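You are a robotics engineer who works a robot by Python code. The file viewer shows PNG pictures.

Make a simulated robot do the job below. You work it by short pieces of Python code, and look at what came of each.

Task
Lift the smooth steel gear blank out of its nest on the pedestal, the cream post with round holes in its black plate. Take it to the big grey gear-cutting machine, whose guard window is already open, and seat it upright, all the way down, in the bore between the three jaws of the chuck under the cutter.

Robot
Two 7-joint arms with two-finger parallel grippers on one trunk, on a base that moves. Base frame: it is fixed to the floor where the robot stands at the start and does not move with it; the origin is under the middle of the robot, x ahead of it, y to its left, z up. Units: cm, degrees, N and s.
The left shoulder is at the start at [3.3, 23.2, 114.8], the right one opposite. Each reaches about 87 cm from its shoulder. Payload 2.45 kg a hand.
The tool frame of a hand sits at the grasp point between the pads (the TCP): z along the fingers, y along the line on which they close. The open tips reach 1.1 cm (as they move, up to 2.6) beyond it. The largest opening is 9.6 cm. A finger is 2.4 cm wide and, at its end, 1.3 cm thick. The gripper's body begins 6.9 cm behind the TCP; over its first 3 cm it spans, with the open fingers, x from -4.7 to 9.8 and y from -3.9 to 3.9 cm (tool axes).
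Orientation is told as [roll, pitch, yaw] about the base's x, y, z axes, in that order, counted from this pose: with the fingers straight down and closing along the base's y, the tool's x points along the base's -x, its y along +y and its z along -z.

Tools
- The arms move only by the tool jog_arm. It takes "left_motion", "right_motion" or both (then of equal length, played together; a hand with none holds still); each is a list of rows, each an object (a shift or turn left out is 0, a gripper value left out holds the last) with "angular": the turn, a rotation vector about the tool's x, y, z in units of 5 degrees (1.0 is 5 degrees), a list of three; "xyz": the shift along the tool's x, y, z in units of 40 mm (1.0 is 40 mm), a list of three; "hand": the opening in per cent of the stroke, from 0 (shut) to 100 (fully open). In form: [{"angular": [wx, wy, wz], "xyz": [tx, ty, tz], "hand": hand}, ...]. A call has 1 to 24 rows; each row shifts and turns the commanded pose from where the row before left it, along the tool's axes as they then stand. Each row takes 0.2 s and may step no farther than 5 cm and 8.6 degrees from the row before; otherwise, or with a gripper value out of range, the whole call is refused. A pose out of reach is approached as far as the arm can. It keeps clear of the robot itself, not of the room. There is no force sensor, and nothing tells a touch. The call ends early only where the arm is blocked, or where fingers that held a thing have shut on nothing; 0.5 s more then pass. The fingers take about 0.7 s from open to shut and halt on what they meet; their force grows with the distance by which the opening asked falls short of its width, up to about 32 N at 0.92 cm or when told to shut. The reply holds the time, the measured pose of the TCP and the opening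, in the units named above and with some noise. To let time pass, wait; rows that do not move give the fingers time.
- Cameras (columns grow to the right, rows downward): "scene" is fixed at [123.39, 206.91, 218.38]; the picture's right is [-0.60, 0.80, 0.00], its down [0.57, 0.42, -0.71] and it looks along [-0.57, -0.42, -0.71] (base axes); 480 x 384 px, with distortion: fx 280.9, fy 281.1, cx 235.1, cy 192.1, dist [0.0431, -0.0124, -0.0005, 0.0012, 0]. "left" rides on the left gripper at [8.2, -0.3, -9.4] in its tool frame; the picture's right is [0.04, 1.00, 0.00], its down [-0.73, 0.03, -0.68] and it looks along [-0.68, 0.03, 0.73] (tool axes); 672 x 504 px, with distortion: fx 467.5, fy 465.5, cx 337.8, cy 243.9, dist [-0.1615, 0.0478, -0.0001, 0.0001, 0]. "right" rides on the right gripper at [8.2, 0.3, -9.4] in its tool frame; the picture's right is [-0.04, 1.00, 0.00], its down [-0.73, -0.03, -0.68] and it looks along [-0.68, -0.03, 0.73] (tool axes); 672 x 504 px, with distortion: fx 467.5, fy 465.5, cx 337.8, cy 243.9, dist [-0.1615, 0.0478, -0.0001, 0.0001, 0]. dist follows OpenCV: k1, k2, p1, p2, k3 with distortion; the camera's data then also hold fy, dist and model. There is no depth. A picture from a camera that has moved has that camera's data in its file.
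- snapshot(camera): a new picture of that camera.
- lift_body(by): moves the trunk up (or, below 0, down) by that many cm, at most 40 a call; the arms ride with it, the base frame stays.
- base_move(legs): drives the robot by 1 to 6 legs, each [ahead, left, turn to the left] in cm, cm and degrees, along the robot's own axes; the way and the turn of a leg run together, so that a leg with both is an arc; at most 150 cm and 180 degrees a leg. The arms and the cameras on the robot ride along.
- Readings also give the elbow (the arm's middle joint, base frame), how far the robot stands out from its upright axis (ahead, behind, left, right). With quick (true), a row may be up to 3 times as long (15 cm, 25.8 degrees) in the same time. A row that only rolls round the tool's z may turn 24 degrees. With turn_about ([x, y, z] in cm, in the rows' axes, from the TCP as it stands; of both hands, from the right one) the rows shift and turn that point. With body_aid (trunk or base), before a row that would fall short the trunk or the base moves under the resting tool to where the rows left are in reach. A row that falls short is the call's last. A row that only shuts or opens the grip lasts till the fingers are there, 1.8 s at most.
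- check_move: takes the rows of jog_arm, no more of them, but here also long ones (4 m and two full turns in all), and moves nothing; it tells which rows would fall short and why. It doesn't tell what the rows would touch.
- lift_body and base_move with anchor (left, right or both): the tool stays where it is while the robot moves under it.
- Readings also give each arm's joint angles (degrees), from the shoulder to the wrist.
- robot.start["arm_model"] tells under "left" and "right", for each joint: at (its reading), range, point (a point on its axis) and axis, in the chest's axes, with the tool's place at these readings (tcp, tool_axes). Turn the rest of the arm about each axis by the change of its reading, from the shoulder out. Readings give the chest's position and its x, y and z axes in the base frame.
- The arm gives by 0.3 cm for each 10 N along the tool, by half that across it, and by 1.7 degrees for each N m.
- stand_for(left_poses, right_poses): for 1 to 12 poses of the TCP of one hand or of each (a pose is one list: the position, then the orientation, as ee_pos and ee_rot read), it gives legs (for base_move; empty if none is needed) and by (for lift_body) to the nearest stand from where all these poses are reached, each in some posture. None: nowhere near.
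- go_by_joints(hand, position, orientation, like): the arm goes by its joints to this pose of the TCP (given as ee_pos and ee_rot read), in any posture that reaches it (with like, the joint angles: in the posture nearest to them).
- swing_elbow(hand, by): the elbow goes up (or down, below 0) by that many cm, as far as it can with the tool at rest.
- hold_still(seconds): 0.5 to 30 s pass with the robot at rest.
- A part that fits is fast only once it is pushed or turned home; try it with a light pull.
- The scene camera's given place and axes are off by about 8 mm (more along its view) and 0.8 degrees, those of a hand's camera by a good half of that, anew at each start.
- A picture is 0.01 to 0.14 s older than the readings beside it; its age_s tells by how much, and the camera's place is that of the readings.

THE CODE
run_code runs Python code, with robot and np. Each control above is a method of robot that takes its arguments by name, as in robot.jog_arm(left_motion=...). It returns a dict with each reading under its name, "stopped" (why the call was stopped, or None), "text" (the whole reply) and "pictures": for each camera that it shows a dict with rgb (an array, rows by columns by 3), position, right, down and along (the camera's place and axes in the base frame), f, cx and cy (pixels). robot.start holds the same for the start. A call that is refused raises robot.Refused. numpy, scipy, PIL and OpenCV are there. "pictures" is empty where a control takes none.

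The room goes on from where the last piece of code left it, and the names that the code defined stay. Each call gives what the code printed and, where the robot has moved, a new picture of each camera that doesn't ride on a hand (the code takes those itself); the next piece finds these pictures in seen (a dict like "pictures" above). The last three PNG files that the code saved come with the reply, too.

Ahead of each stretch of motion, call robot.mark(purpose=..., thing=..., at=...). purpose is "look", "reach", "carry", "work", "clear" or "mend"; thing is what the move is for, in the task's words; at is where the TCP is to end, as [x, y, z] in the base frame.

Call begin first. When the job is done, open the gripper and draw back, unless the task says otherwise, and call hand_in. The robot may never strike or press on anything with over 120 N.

Request:
begin()

```text
The code runs in /workdir/runs/start0.
clock: 0.0
left_ee_pos: [44.75, 7.16, 113.65]
left_ee_rot: [0.0, 0.1, -0.1]
left_width: 9.56
left_joint angles: [106.3, 25.2, -72.9, 97.5, -74.9, 110.3, -103.2]
left_elbow: [34.83, 35.17, 122.74]
right_ee_pos: [36.85, -26.47, 112.94]
right_ee_rot: [0.1, 0.1, 0.0]
right_width: 9.58
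right_joint angles: [102.9, 59.0, -65.0, 120.3, -67.7, 115.2, -112.6]
right_elbow: [23.03, -51.12, 119.47]
trunk travel left (down, up): [-31.6, 25.0]
robot x, y, heading: [-0.18, 0.38, -0.1]
stands out: [49.4, 27.6, 42.2, 58.9]
chest position: [1.81, -0.13, 114.9]
chest axes: [[0.9978, 0.0001, -0.0669], [0.0, 1.0, 0.0013], [0.0669, -0.0013, 0.9978]]
at 0 s; pictures: scene
```

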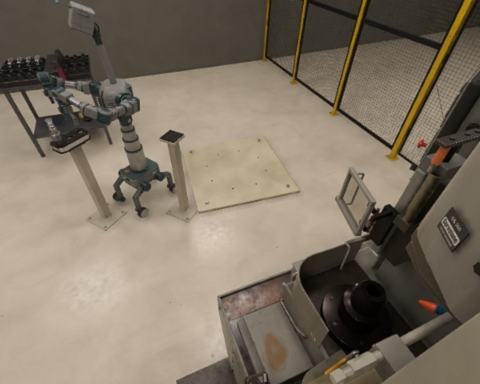

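```python
from PIL import Image
import cv2
print(robot.start.keys())
print(robot.start['text'])
print(robot.start['arm_model'])
P={}
for c in ['scene','left','right']:
    r=robot.snapshot(camera=c)
    P[c]=r['pictures'][c]
    print(c,{k:v for k,v in P[c].items() if k!='rgb'})
Image.fromarray(P['scene']['rgb']).resize((1440,1152),Image.LANCZOS).save('scene.png')
Image.fromarray(P['left']['rgb']).save('left.png')
Image.fromarray(P['right']['rgb']).save('right.png')
```

```text
dict_keys(['stopped', 'text', 'clock', 'left_ee_pos', 'left_ee_rot', 'left_width', 'left_joint angles', 'left_elbow', 'right_ee_pos', 'right_ee_rot', 'right_width', 'right_joint angles', 'right_elbow', 'trunk travel left (down, up)', 'robot x, y, heading', 'stands out', 'chest position', 'chest axes', 'pictures', 'arm_model'])
clock: 0.0
left_ee_pos: [44.75, 7.16, 113.65]
left_ee_rot: [0.0, 0.1, -0.1]
left_width: 9.56
left_joint angles: [106.3, 25.2, -72.9, 97.5, -74.9, 110.3, -103.2]
left_elbow: [34.83, 35.17, 122.74]
right_ee_pos: [36.85, -26.47, 112.94]
right_ee_rot: [0.1, 0.1, 0.0]
right_width: 9.58
right_joint angles: [102.9, 59.0, -65.0, 120.3, -67.7, 115.2, -112.6]
right_elbow: [23.03, -51.12, 119.47]
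trunk travel left (down, up): [-31.6, 25.0]
robot x, y, heading: [-0.18, 0.38, -0.1]
stands out: [49.4, 27.6, 42.2, 58.9]
chest position: [1.81, -0.13, 114.9]
chest axes: [[0.9978, 0.0001, -0.0669], [0.0, 1.0, 0.0013], [0.0669, -0.0013, 0.9978]]
{'left': {'at': [106.33, 25.18, -72.91, 97.51, -74.91, 110.25, -103.19], 'range': [[-66.0, 170.0], [-23.0, 147.0], [-147.0, 147.0], [2.0, 144.0], [-164.0, 164.0], [-115.0, 115.0], [-172.0, 172.0]], 'point': [[1.53, 16.3, 0.08], [1.53, 23.39, 0.07], [10.46, 27.78, 2.72], [32.23, 35.38, 10.12], [36.9, 27.06, 14.72], [40.99, 7.4, 22.52], [41.37, 7.39, 17.03]], 'axis': [[-0.0001, -1.0, 0.0013], [-0.2851, 0.0013, 0.9585], [-0.8674, -0.4258, -0.2574], [0.3923, -0.2672, -0.8801], [-0.1899, 0.9127, -0.3618], [0.9711, 0.2289, 0.0677], [-0.0699, 0.0016, 0.9976]], 'slides': [False, False, False, False, False, False, False], 'tcp': [42.43, 7.37, 1.91], 'tool_axes': [[-0.9976, -0.0008, -0.0699], [-0.0007, 1.0, -0.0017], [0.0699, -0.0016, -0.9976]]}, 'right': {'at': [102.94, 58.98, -65.03, 120.31, -67.71, 115.18, -112.57], 'range': [[-66.0, 170.0], [-23.0, 147.0], [-147.0, 147.0], [2.0, 144.0], [-164.0, 164.0], [-115.0, 115.0], [-172.0, 172.0]], 'point': [[1.53, -15.99, 0.13], [1.53, -23.08, 0.14], [6.69, -31.91, 1.36], [20.75, -51.07, 5.99], [26.3, -44.12, 11.74], [33.13, -26.11, 21.37], [33.51, -26.12, 15.89]], 'axis': [[-0.0001, -1.0, 0.0013], [0.2278, -0.0013, -0.9737], [0.5017, -0.8569, 0.1185], [-0.5588, -0.2164, 0.8006], [0.317, 0.8364, 0.4473], [-0.921, 0.3839, -0.0652], [0.0699, -0.0018, -0.9976]], 'slides': [False, False, False, False, False, False, False], 'tcp': [34.57, -26.14, 0.76], 'tool_axes': [[-0.9976, 0.0001, -0.0699], [0.0002, 1.0, -0.0018], [0.0699, -0.0018, -0.9976]]}}
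scene {'position': array([123.39, 206.91, 218.38]), 'right': array([-0.5979,  0.8016,  0.    ]), 'down': array([ 0.5663,  0.4224, -0.7078]), 'along': array([-0.5673, -0.4231, -0.7065]), 'f': 280.9, 'cx': 235.1, 'cy': 192.1, 'fy': 281.1, 'dist': array([ 0.0431, -0.0124, -0.0005,  0.0012,  0.    ]), 'model': 'radial', 'age_s': 0.03}
left {'position': array([ 36.27,   6.56, 123.18]), 'right': array([-0.0394,  0.9993, -0.0018]), 'down': array([0.7335, 0.03  , 0.6791]), 'along': array([ 0.6786,  0.0255, -0.7341]), 'f': 467.5, 'cx': 337.8, 'cy': 243.9, 'fy': 465.5, 'dist': array([-1.615e-01,  4.780e-02, -1.000e-04,  1.000e-04,  0.000e+00]), 'model': 'radial', 'age_s': 0.033}
right {'position': array([ 28.64, -26.08, 122.39]), 'right': array([3.960e-02, 9.992e-01, 4.000e-04]), 'down': array([ 0.7336, -0.0294,  0.6789]), 'along': array([ 0.6784, -0.0266, -0.7342]), 'f': 467.5, 'cx': 337.8, 'cy': 243.9, 'fy': 465.5, 'dist': array([-1.615e-01,  4.780e-02, -1.000e-04,  1.000e-04,  0.000e+00]), 'model': 'radial', 'age_s': 0.018}
at 0 s; pictures: scene.png, left.png, right.png
```

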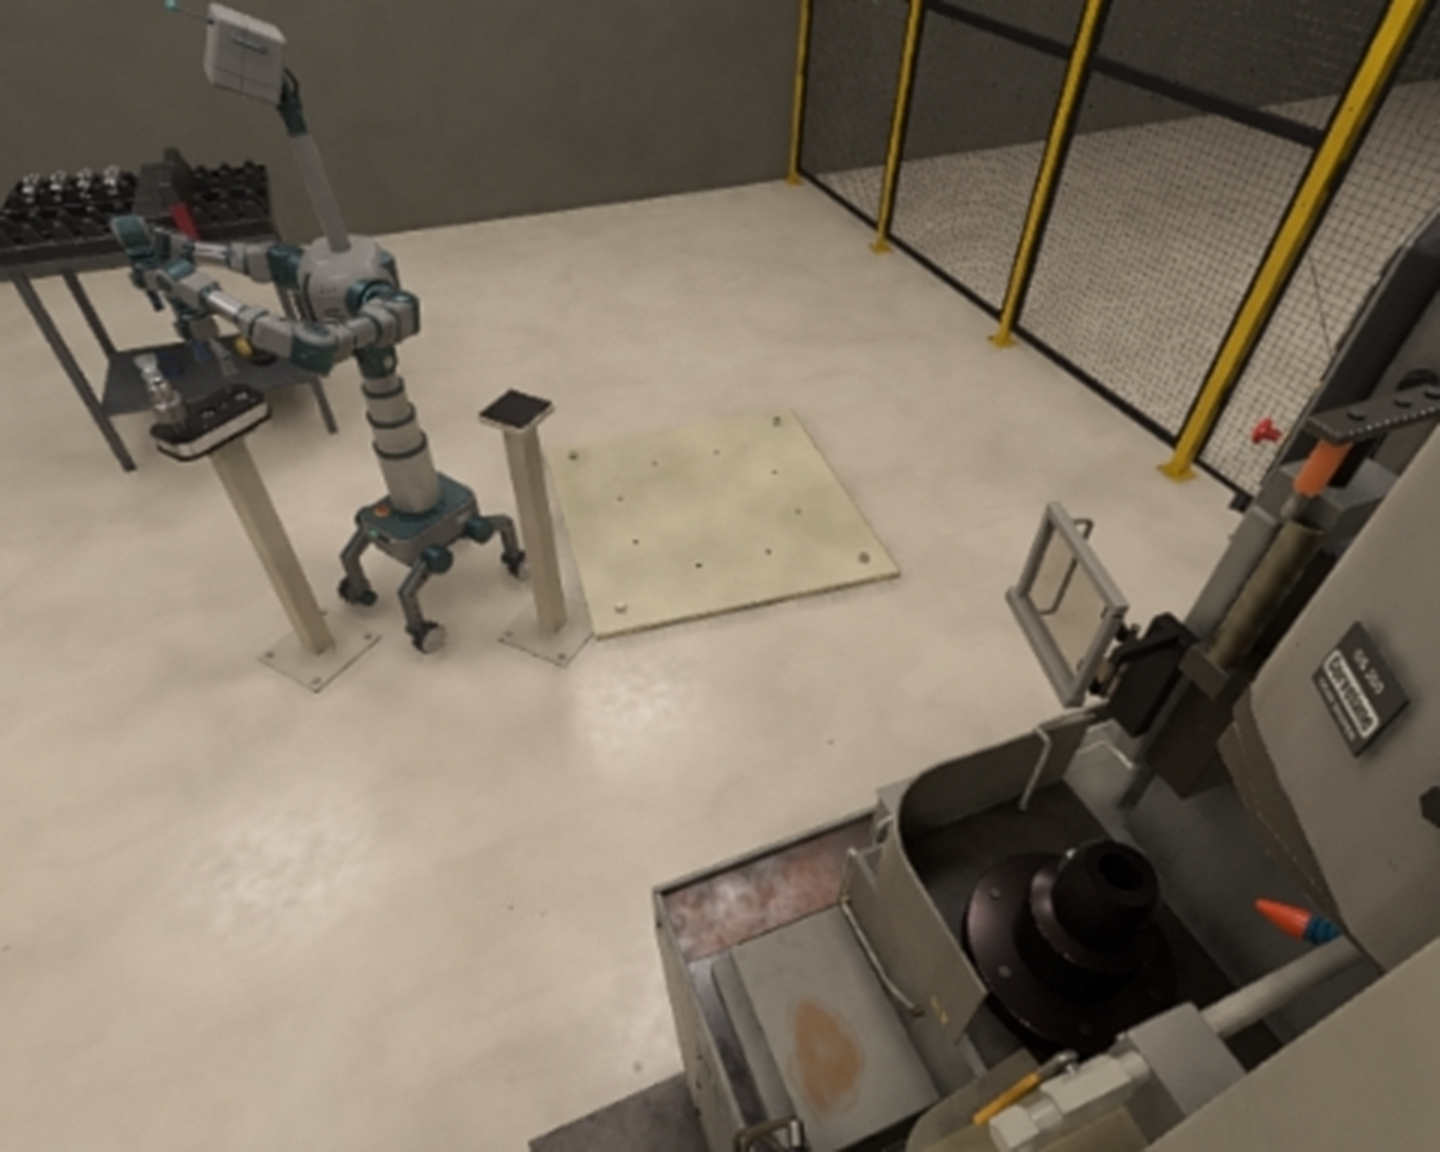

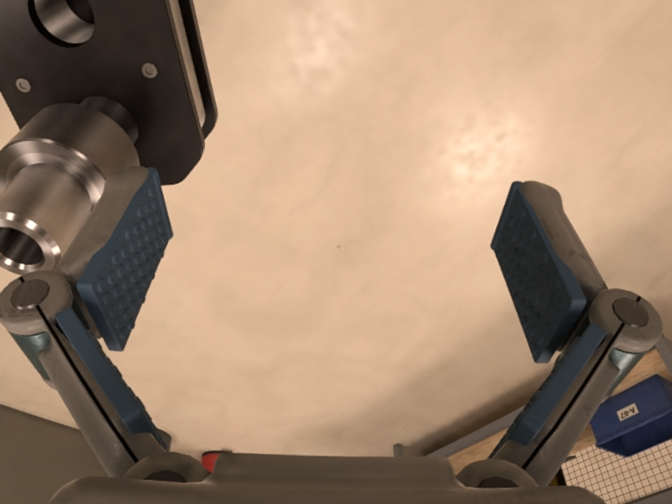

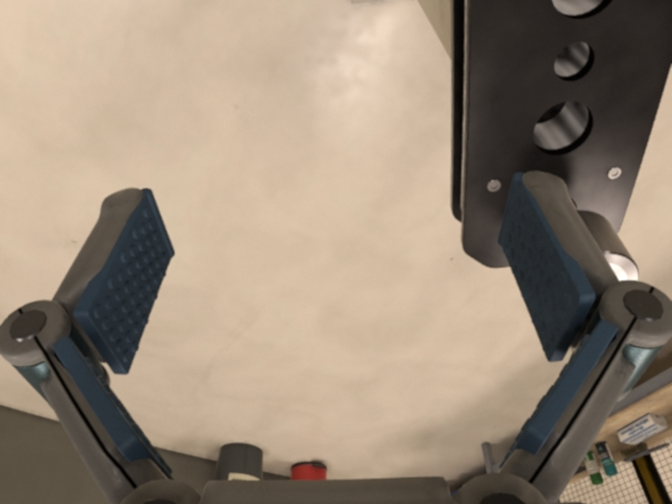

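```python
from scipy.spatial.transform import Rotation as Rot
def K(p): return np.array([[p['f'],0,p['cx']],[0,p.get('fy',p['f']),p['cy']],[0,0,1.]])
def ray(p,u,v):
    n=cv2.undistortPointsIter(np.array([[[u,v]]],float),K(p),np.array(p['dist'],float),None,None,(3,100,1e-9))[0,0]
    d=n[0]*np.array(p['right'])+n[1]*np.array(p['down'])+np.array(p['along'])
    return np.array(p['position'],float),d/np.linalg.norm(d)
def proj(p,X):
    X=np.atleast_2d(np.array(X,float))-p['position']
    c=np.stack([X@p['right'],X@p['down'],X@p['along']],1)
    o,_=cv2.projectPoints(c,np.zeros(3),np.zeros(3),K(p),np.array(p['dist'],float))
    return o[:,0]
def tri(*rays):
    A=np.zeros((3,3));b=np.zeros(3)
    for o,d in rays:
        M=np.eye(3)-np.outer(d,d);A+=M;b+=M@o
    X=np.linalg.solve(A,b)
    return X.round(2),[round(float(np.linalg.norm(np.cross(X-o,d))),2) for o,d in rays]
def atz(p,u,v,z):
    o,d=ray(p,u,v);return (o+d*(z-o[2])/d[2]).round(2)
def crop(p,x0,y0,x1,y1,s,name,gamma=1,grid=0):
    im=p['rgb'] if isinstance(p,dict) else p
    a=im[y0:y1,x0:x1]
    a=(255*(a/255.)**gamma).astype(np.uint8)
    a=cv2.resize(a,None,fx=s,fy=s,interpolation=cv2.INTER_CUBIC)
    if grid:
        for x in range((x0+grid-1)//grid*grid,x1,grid):
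            X=int((x-x0+.5)*s);cv2.line(a,(X,0),(X,8),(0,255,0),1);cv2.putText(a,str(x),(X+2,20),0,.4,(0,255,0),1)
            for y in range((y0+grid-1)//grid*grid,y1,grid):
                Y=int((y-y0+.5)*s);cv2.circle(a,(X,Y),1,(0,255,0),-1)
        for y in range((y0+grid-1)//grid*grid,y1,grid):
            Y=int((y-y0+.5)*s);cv2.line(a,(0,Y),(8,Y),(0,255,0),1);cv2.putText(a,str(y),(10,Y+4),0,.4,(0,255,0),1)
    Image.fromarray(a).save(name)
crop(P['scene'],30,100,110,170,12,'a.png',0.8,10)
crop(P['left'],0,0,240,300,4,'b.png',0.8,20)
crop(P['scene'],300,250,420,370,9,'c.png',0.5,10)
```

```text
at 0 s; pictures: a.png, b.png, c.png
```

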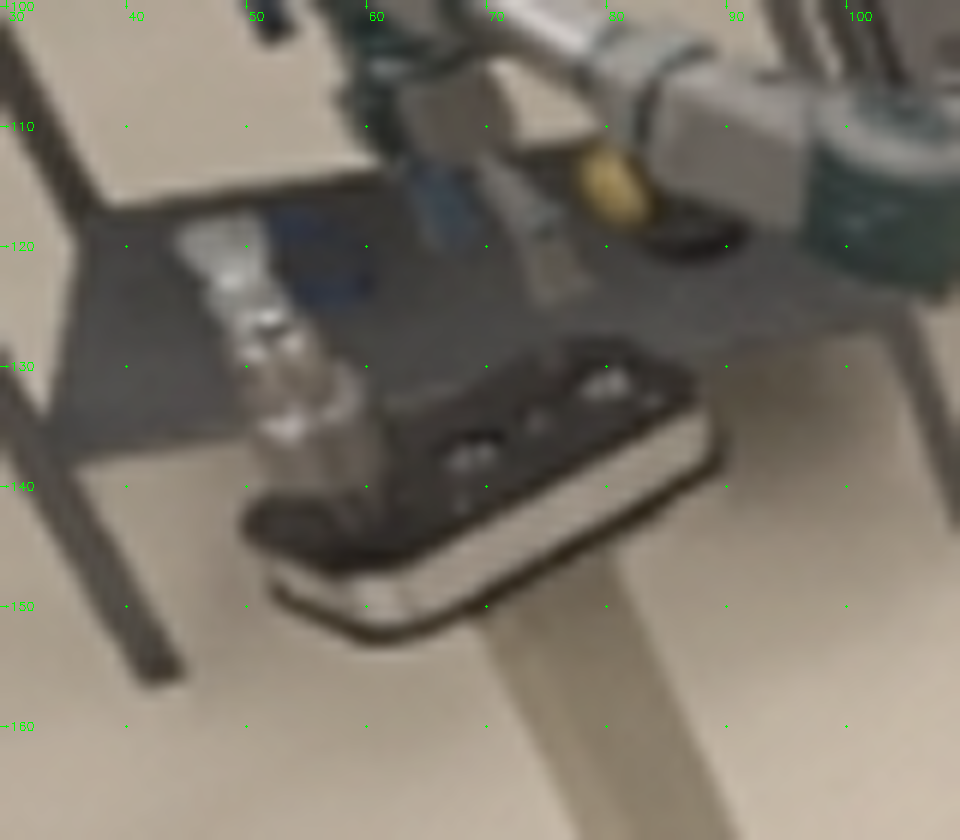

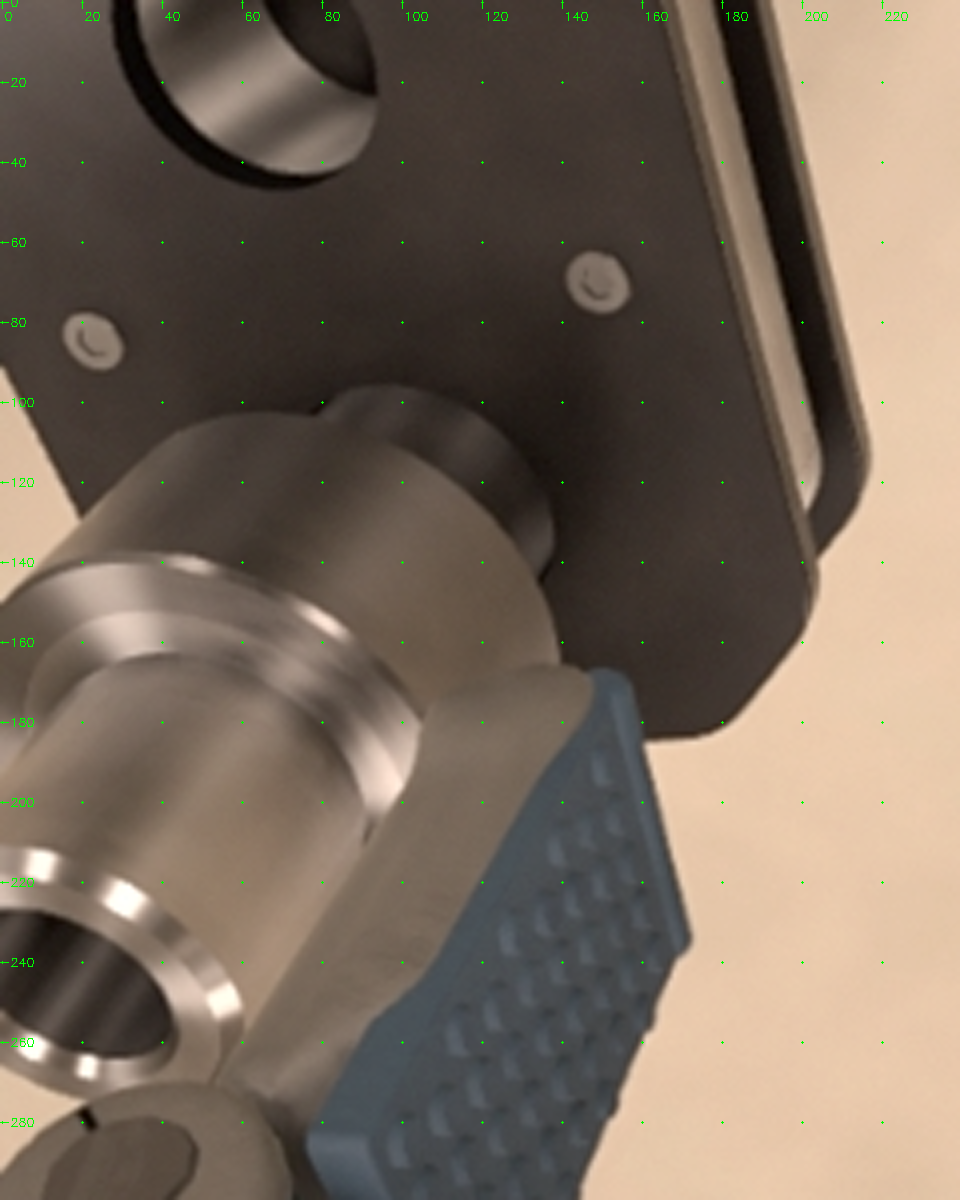

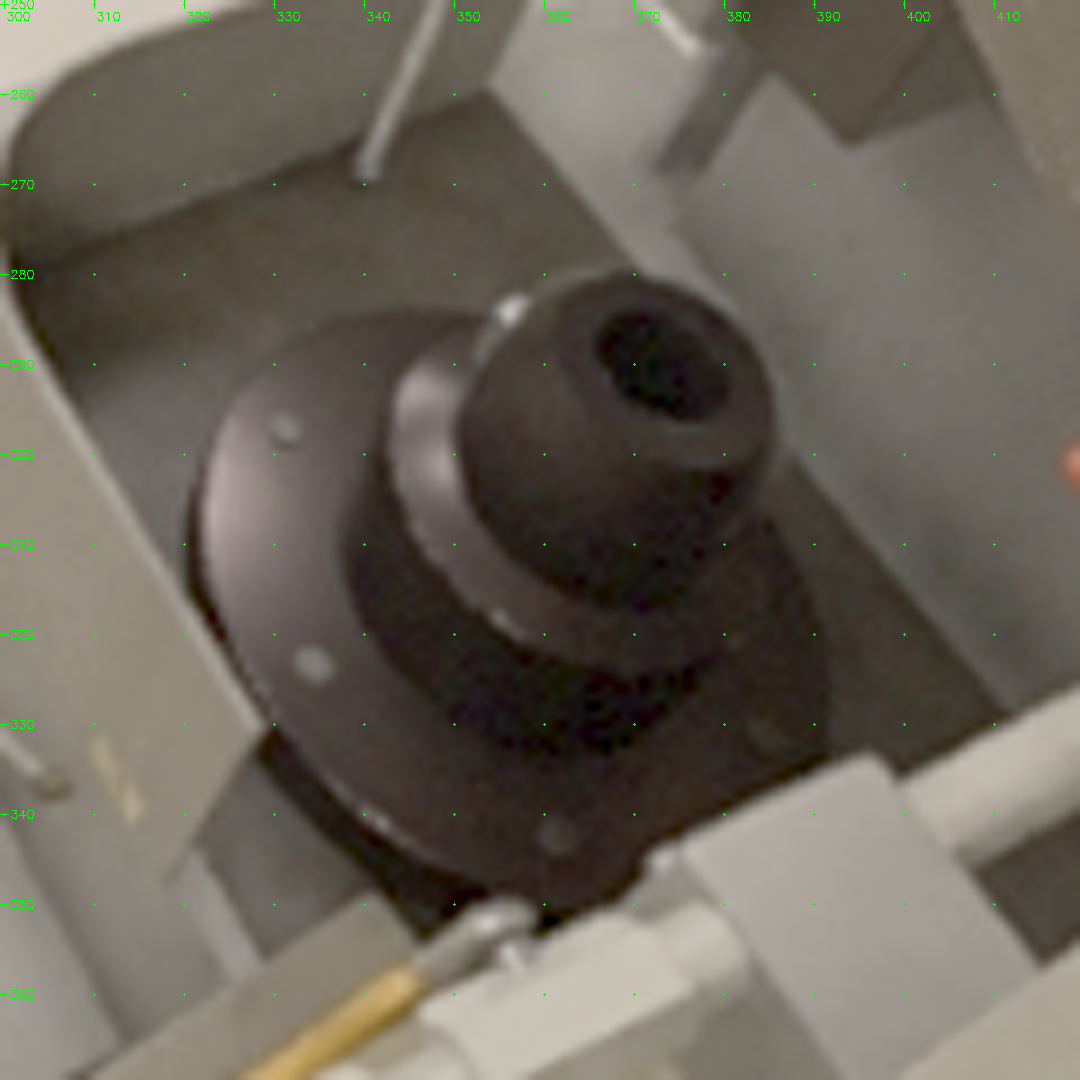

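```python
L,R,S=P['left'],P['right'],P['scene']
crop(R,440,0,672,300,4,'b.png',0.8,20)
print(tri(ray(L,149,70),ray(R,614.5,173.3)))
print(tri(ray(L,22.7,84.6),ray(R,493.5,185.5)))
print('top',tri(ray(L,18,245),ray(S,52,127)))
print(proj(S,[robot.start['left_ee_pos'],robot.start['right_ee_pos']]))
for z in [90,100,110,120,130,140]: print(z,atz(S,373,290,z))
for n,uv in dict(ped1=(106,215),ped2=(184,211),pl1=(199,212),pl2=(300,192),pl3=(264,136),wheelFL=(143,216),wheelFR=(119,201),wheelBL=(172,193),mat=(177,380),mat2=(228,358)).items(): print(n,atz(S,*uv,0))
```

```text
(array([48.34, -5.53, 93.82]), [0.1, 0.1])
(array([ 49.27, -15.06,  93.84]), [0.14, 0.14])
top (array([ 56.72, -13.96, 102.  ]), [0.1, 0.1])
[[ 76.68836944 115.2023672 ]
 [ 61.42855358  98.25583474]]
90 [ 33.91 221.72  90.  ]
100 [ 40.88 220.57 100.  ]
110 [ 47.85 219.42 110.  ]
120 [ 54.82 218.26 120.  ]
130 [ 61.79 217.11 130.  ]
140 [ 68.76 215.95 140.  ]
ped1 [52.33 -8.89  0.  ]
ped2 [ 1.59 50.4   0.  ]
pl1 [-6.62 63.69  0.  ]
pl2 [-94.66 133.13   0.  ]
pl3 [-162.83   42.84    0.  ]
wheelFL [31.09 21.94  0.  ]
wheelFR [ 32.41 -14.6    0.  ]
wheelBL [-9.51 21.56  0.  ]
mat [109.83 149.38   0.  ]
mat2 [ 80.08 168.44   0.  ]
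at 0 s; pictures: b.png
```

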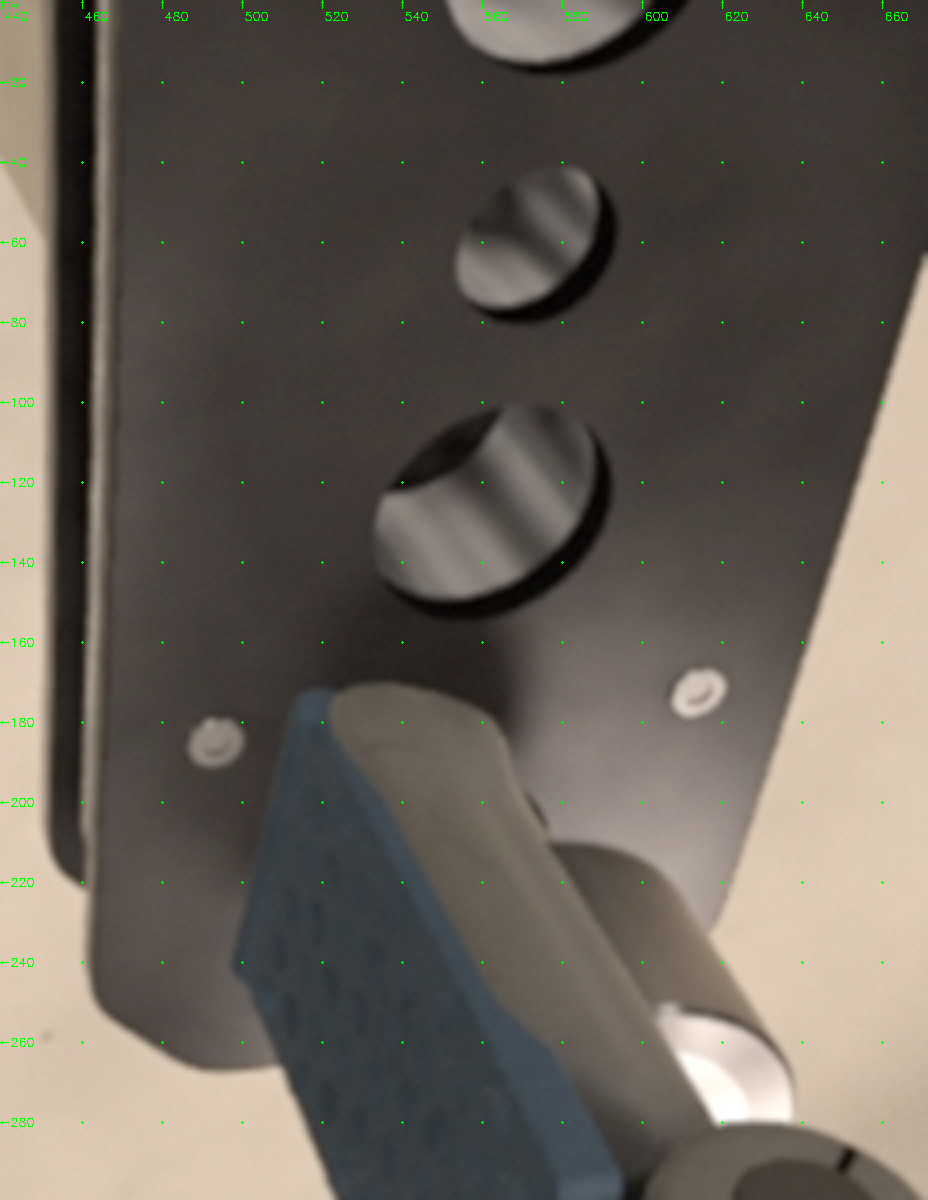

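```python
from scipy.optimize import least_squares
def fitc(p,pts,z):
    X=np.array([ (lambda o,d:o+d*(z-o[2])/d[2])(*ray(p,u,v)) for u,v in pts])[:,:2]
    f=least_squares(lambda q:np.linalg.norm(X-q[:2],axis=1)-q[2],[*X.mean(0),2])
    return f.x.round(2),np.abs(f.fun).max().round(2)
def cp(pts,x0,y0,s): return [((a+.5)/s+x0-.5,(b+.5)/s+y0-.5) for a,b in pts]
print('hole big R',fitc(R,cp([(374,540),(388,490),(440,435),(525,403),(590,425),(611,480),(585,555),(520,605),(460,619),(400,597)],440,0,4),93.8))
print('hole small R',fitc(R,cp([(455,268),(480,208),(560,165),(605,185),(617,220),(590,285),(520,323),(470,307)],440,0,4),93.8))
print('hole big L',fitc(L,cp([(113,30),(130,95),(190,162),(275,190),(345,170),(378,100),(365,35)],0,0,4),93.8))
print('shaft at plate',fitc(L,cp([(325,405),(385,385),(450,398),(510,440),(548,500),(553,545),(543,575)],0,0,4),93.8))
bore=cp([(0,912),(40,909),(100,930),(150,972),(175,1020),(160,1050),(115,1058),(50,1040),(0,1003)],0,0,4)
outer=cp([(0,846),(55,850),(140,885),(205,940),(240,1000),(240,1040),(130,1093),(60,1092),(0,1065)],0,0,4)
for z in [104,105,106,107]:
    print(z,'bore',fitc(L,bore,z),'outer',fitc(L,outer,z))
bigtop=cp([(0,605),(60,567),(130,552),(200,558),(310,603),(380,665),(420,720)],0,0,4)
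bigbot=cp([(150,445),(200,420),(260,411),(330,420),(420,462),(500,535),(550,610),(561,655)],0,0,4)
for z in [99,100,101,102]: print(z,'bigtop',fitc(L,bigtop,z))
for z in [95,96,97,98]: print(z,'bigbot',fitc(L,bigbot,z))
```

```text
hole big R (array([ 44.57, -10.81,   2.14]), np.float64(0.06))
hole small R (array([ 39.64, -11.35,   1.33]), np.float64(0.06))
hole big L (array([ 44.46, -10.59,   2.15]), np.float64(0.04))
shaft at plate (array([52.5 , -9.7 ,  2.42]), np.float64(0.01))
104 bore (array([ 55.  , -12.18,   1.55]), np.float64(0.06)) outer (array([ 54.85, -12.24,   2.75]), np.float64(0.26))
105 bore (array([ 54.02, -11.21,   1.47]), np.float64(0.06)) outer (array([ 53.88, -11.26,   2.61]), np.float64(0.24))
106 bore (array([ 53.04, -10.23,   1.39]), np.float64(0.06)) outer (array([ 52.91, -10.28,   2.47]), np.float64(0.23))
107 bore (array([52.07, -9.25,  1.31]), np.float64(0.05)) outer (array([51.94, -9.3 ,  2.32]), np.float64(0.22))
99 bigtop (array([ 54.4 , -11.91,   4.06]), np.float64(0.07))
100 bigtop (array([ 53.65, -11.15,   3.89]), np.float64(0.06))
101 bigtop (array([ 52.9 , -10.39,   3.72]), np.float64(0.06))
102 bigtop (array([52.15, -9.62,  3.55]), np.float64(0.06))
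95 bigbot (array([ 54.39, -11.6 ,   4.41]), np.float64(0.07))
96 bigbot (array([ 53.74, -10.96,   4.25]), np.float64(0.06))
97 bigbot (array([ 53.1 , -10.31,   4.1 ]), np.float64(0.06))
98 bigbot (array([52.46, -9.67,  3.94]), np.float64(0.06))
at 0 s; pictures: none, as the robot has not moved
```

```python
def snap(c,n=1):
    ps=[robot.snapshot(camera=c)['pictures'][c] for i in range(n)]
    p=dict(ps[-1]);p['rgb']=np.mean([q['rgb'] for q in ps],0).round().astype(np.uint8)
    for k in ['position','right','down','along']: p[k]=np.mean([q[k] for q in ps],0)
    return p
S=snap('scene',4)
crop(S,160,190,480,384,5,'a.png',0.7,20)
crop(S,320,100,480,300,6,'b.png',0.7,20)
borep=cp([(597,345),(610,318),(640,310),(685,325),(720,360),(731,395),(715,417),(680,422),(635,402),(605,372)],300,250,9)
for z in [100,110,120,130]: print(z,fitc(S,borep,z))
for z in [60,70,80,90]: print(z,atz(S,218,296,z),atz(S,292,271,z),atz(S,243,383,z))
```

```text
100 (array([ 40.89, 220.68,   2.89]), np.float64(0.18))
110 (array([ 47.86, 219.52,   2.65]), np.float64(0.16))
120 (array([ 54.83, 218.35,   2.4 ]), np.float64(0.15))
130 (array([ 61.8 , 217.19,   2.16]), np.float64(0.13))
60 [ 70.52 155.07  60.  ] [ 30.64 181.74  60.  ] [ 95.87 190.94  60.  ]
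70 [ 73.86 158.35  70.  ] [ 36.49 183.33  70.  ] [ 97.61 191.95  70.  ]
80 [ 77.2  161.62  80.  ] [ 42.35 184.92  80.  ] [ 99.35 192.96  80.  ]
90 [ 80.54 164.89  90.  ] [ 48.2  186.51  90.  ] [101.09 193.96  90.  ]
at 0 s; pictures: a.png, b.png
```

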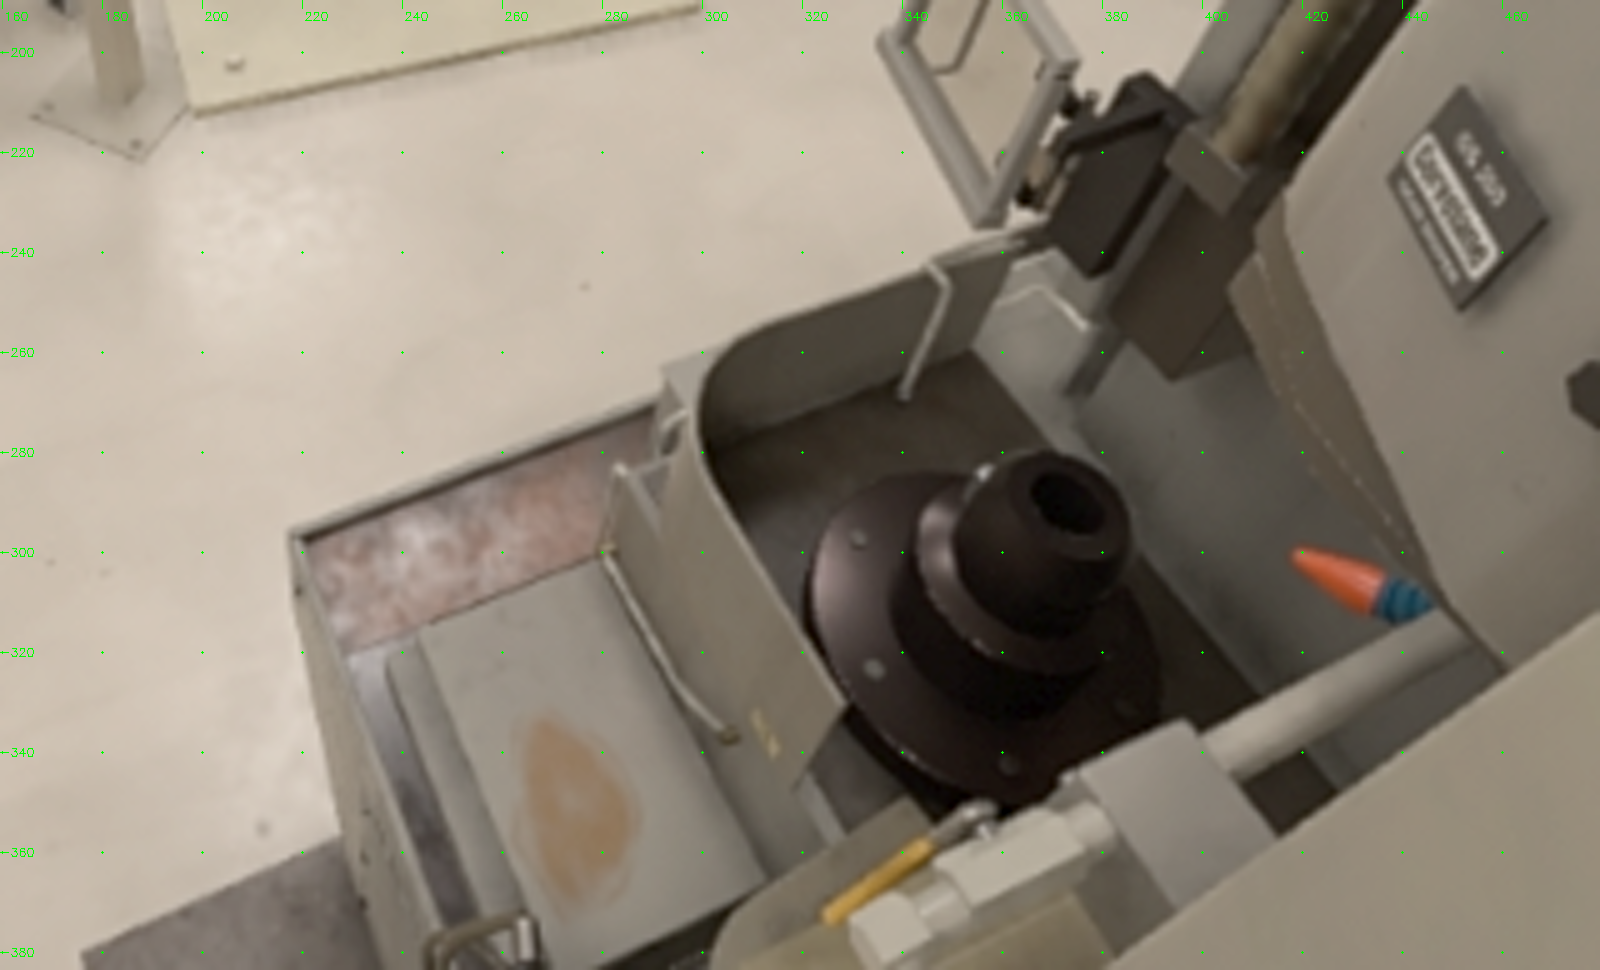

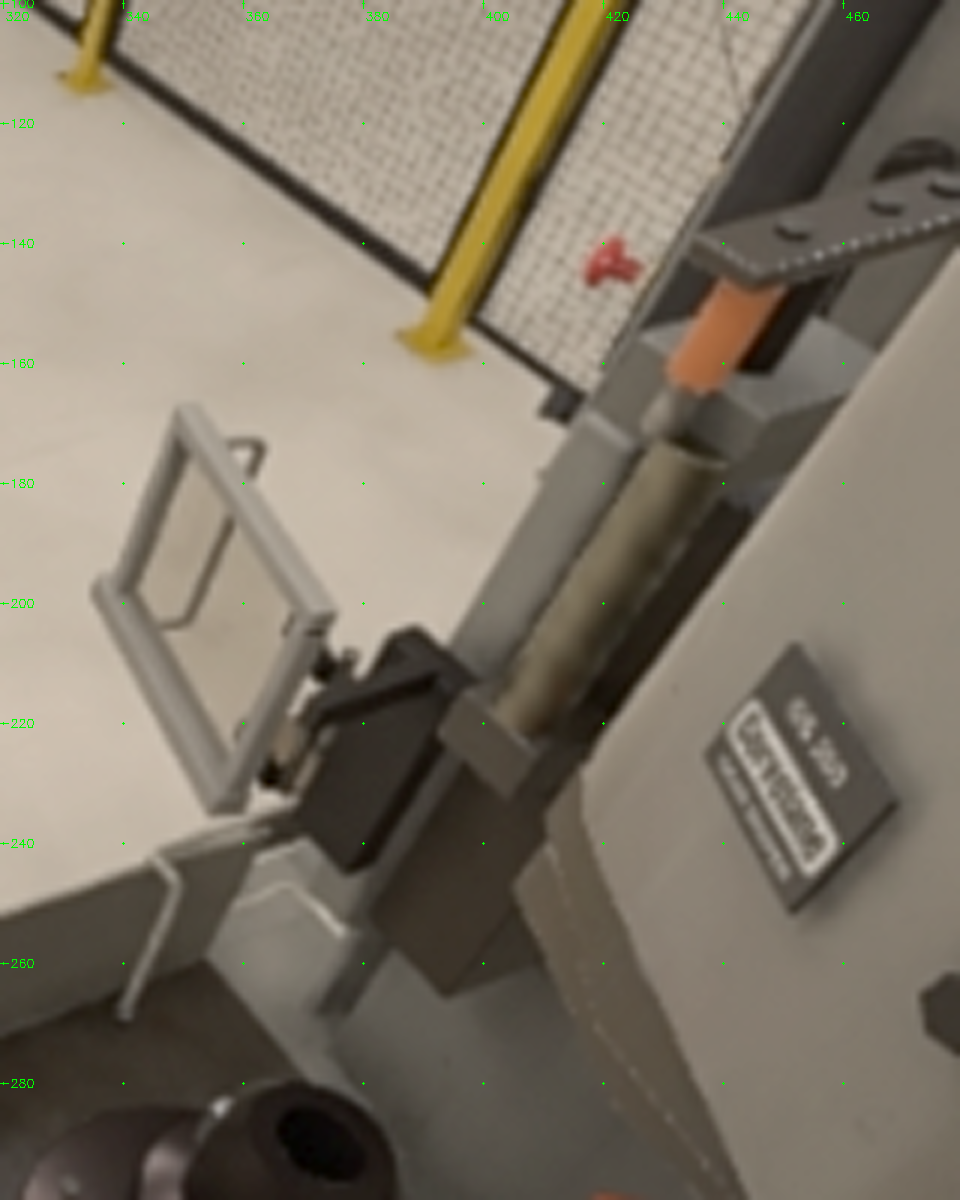

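```python
def atplane(p,u,v,X0,n):
    o,d=ray(p,u,v);return o+d*((np.array(X0)-o)@n)/(d@n)
h=np.radians(145);fw=np.array([np.cos(h),np.sin(h),0]);lf=np.array([-np.sin(h),np.cos(h),0])
for zc in [110,120]:
    C=atz(S,373,290,zc);print('chuck',C)
    def rel(X): return np.round([(X-C)@fw,(X-C)@lf,X[2]],1)
    N=atplane(S,452.5,229,C,lf);print('name',rel(N))
    print('head corner',rel(atplane(S,416,236,N,fw)),rel(atplane(S,461,323,N,fw)))
    print('handle',rel(atplane(S,292,320,C,lf)),'rust',rel(atplane(S,275,350,C,lf)))
    for z in [zc-15,zc-10,zc-5,zc,zc+5]:
        print(z,'wallL',rel(atz(S,340,243,z)),'wallR',rel(atz(S,325,359,z)),'front',rel(atz(S,328,331,z)),rel(atz(S,302,287,z)),'win',rel(atz(S,357,234,z)),rel(atz(S,335,198,z)))
    for z in [70,80,90]: print(z,'tray',rel(atz(S,218,296,z)),rel(atz(S,290,270,z)),rel(atz(S,246,378,z)))
AM=robot.start['arm_model']
def fk(side,q,chest=None):
    m=AM[side];Rm=np.eye(3);t=np.zeros(3);pts=[]
    for i in range(7):
        p=np.array(m['point'][i]);a=np.array(m['axis'][i]);a=a/np.linalg.norm(a)
        pts.append(Rm@p+t)
        Ri=Rot.from_rotvec(a*np.radians(q[i]-m['at'][i])).as_matrix()
        t=t+Rm@(p-Ri@p);Rm=Rm@Ri
    T=Rm@np.array(m['tcp'])+t;A=Rm@np.array(m['tool_axes']).T
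    ch=chest or robot.start
    Cx=np.array(ch['chest axes']).T;c0=np.array(ch['chest position'])
    return c0+Cx@T,Cx@A,np.array(pts)@Cx.T+c0
print(fk('right',robot.start['right_joint angles']))
```

```text
chuck [ 47.85 219.42 110.  ]
name [ 17.5  -0.  142.7]
head corner [ 17.5   7.6 128.9] [ 17.5 -20.8 115.4]
handle [-35.4  -0.  107.8] rust [-39.1  -0.   76.2]
95 wallL [10.  31.3 95. ] wallR [-26.  -13.1  95. ] front [-19.4  -4.6  95. ] [-20.4  15.7  95. ] win [21.8 33.5 95. ] [25.5 60.5 95. ]
100 wallL [  6.8  28.7 100. ] wallR [-27.7 -13.9 100. ] front [-21.4  -5.8 100. ] [-22.4  13.7 100. ] win [ 18.1  30.8 100. ] [ 21.7  56.7 100. ]
105 wallL [  3.6  26.1 105. ] wallR [-29.5 -14.7 105. ] front [-23.4  -6.9 105. ] [-24.4  11.7 105. ] win [ 14.4  28.1 105. ] [ 17.9  52.9 105. ]
110 wallL [  0.4  23.5 110. ] wallR [-31.2 -15.5 110. ] front [-25.4  -8.1 110. ] [-26.3   9.7 110. ] win [ 10.8  25.4 110. ] [ 14.   49.1 110. ]
115 wallL [ -2.9  20.9 115. ] wallR [-33.  -16.3 115. ] front [-27.4  -9.2 115. ] [-28.3   7.8 115. ] win [  7.1  22.7 115. ] [ 10.2  45.3 115. ]
70 tray [-56.3  35.1  70. ] [-12.2  37.   70. ] [-54.6  -4.7  70. ]
80 tray [-57.2  30.5  80. ] [-16.   32.3  80. ] [-55.6  -6.6  80. ]
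90 tray [-58.1  25.9  90. ] [-19.9  27.6  90. ] [-56.6  -8.5  90. ]
chuck [ 54.82 218.26 120.  ]
name [ 15.9   0.  149.7]
head corner [ 15.9   6.9 137.2] [ 15.9 -18.9 124.9]
handle [-32.1  -0.  118. ] rust [-35.5   0.   89.3]
105 wallL [  9.9  29.1 105. ] wallR [-23.1 -11.7 105. ] front [-17.   -3.9 105. ] [-18.   14.8 105. ] win [ 20.8  31.2 105. ] [ 24.2  56.  105. ]
110 wallL [  6.7  26.5 110. ] wallR [-24.8 -12.5 110. ] front [-19.1  -5.  110. ] [-20.   12.8 110. ] win [ 17.1  28.5 110. ] [ 20.4  52.2 110. ]
115 wallL [  3.5  23.9 115. ] wallR [-26.6 -13.3 115. ] front [-21.1  -6.2 115. ] [-21.9  10.8 115. ] win [ 13.5  25.8 115. ] [ 16.6  48.4 115. ]
120 wallL [  0.3  21.3 120. ] wallR [-28.3 -14.1 120. ] front [-23.1  -7.3 120. ] [-23.9   8.8 120. ] win [  9.8  23.1 120. ] [ 12.7  44.6 120. ]
125 wallL [ -2.9  18.7 125. ] wallR [-30.1 -14.9 125. ] front [-25.1  -8.5 125. ] [-25.9   6.9 125. ] win [  6.1  20.4 125. ] [  8.9  40.8 125. ]
70 tray [-50.   38.2  70. ] [-5.8 40.1 70. ] [-48.3  -1.7  70. ]
80 tray [-50.8  33.6  80. ] [-9.7 35.3 80. ] [-49.2  -3.6  80. ]
90 tray [-51.7  29.   90. ] [-13.5  30.6  90. ] [-50.2  -5.5  90. ]
(array([ 36.35108759, -26.28377248, 113.3040649 ]), array([[-1.00008314e+00, -7.14646699e-05,  2.43932957e-03],
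       [-5.88485101e-05,  1.00000242e+00, -3.48344270e-04],
       [-2.43913162e-03, -3.62038864e-04, -1.00008554e+00]]), array([[  3.345331  , -16.120016  , 114.90657   ],
       [  3.34600051, -23.210029  , 114.90733047],
       [  8.57382341, -32.04294868, 115.76381399],
       [ 22.90778213, -51.2130518 , 119.40834596],
       [ 28.83489229, -44.27482565, 124.78458374],
       [ 36.30478886, -26.28376409, 133.96512774],
       [ 36.31422386, -26.28578883, 128.47174214]]))
at 0 s; pictures: none, as the robot has not moved
```

```python
crop(S,70,120,220,240,9,'a.png',0.9,10)
crop(S,250,0,480,170,6,'b.png',0.9,10)
crop(S,0,40,150,170,8,'c.png',0.8,10)
print(proj(S,[[52.6,-9.8,106.4],[44.5,-10.7,93.8],[39.6,-11.3,93.8],[34.7,-11.8,93.8],[48.34,-5.53,93.8]]))
```

```text
[[ 57.57187662 121.16948248]
 [ 74.15791359 130.73104891]
 [ 79.42921747 127.79614043]
 [ 84.62662301 124.97991967]
 [ 73.37403642 135.15378964]]
at 0 s; pictures: a.png, b.png, c.png
```

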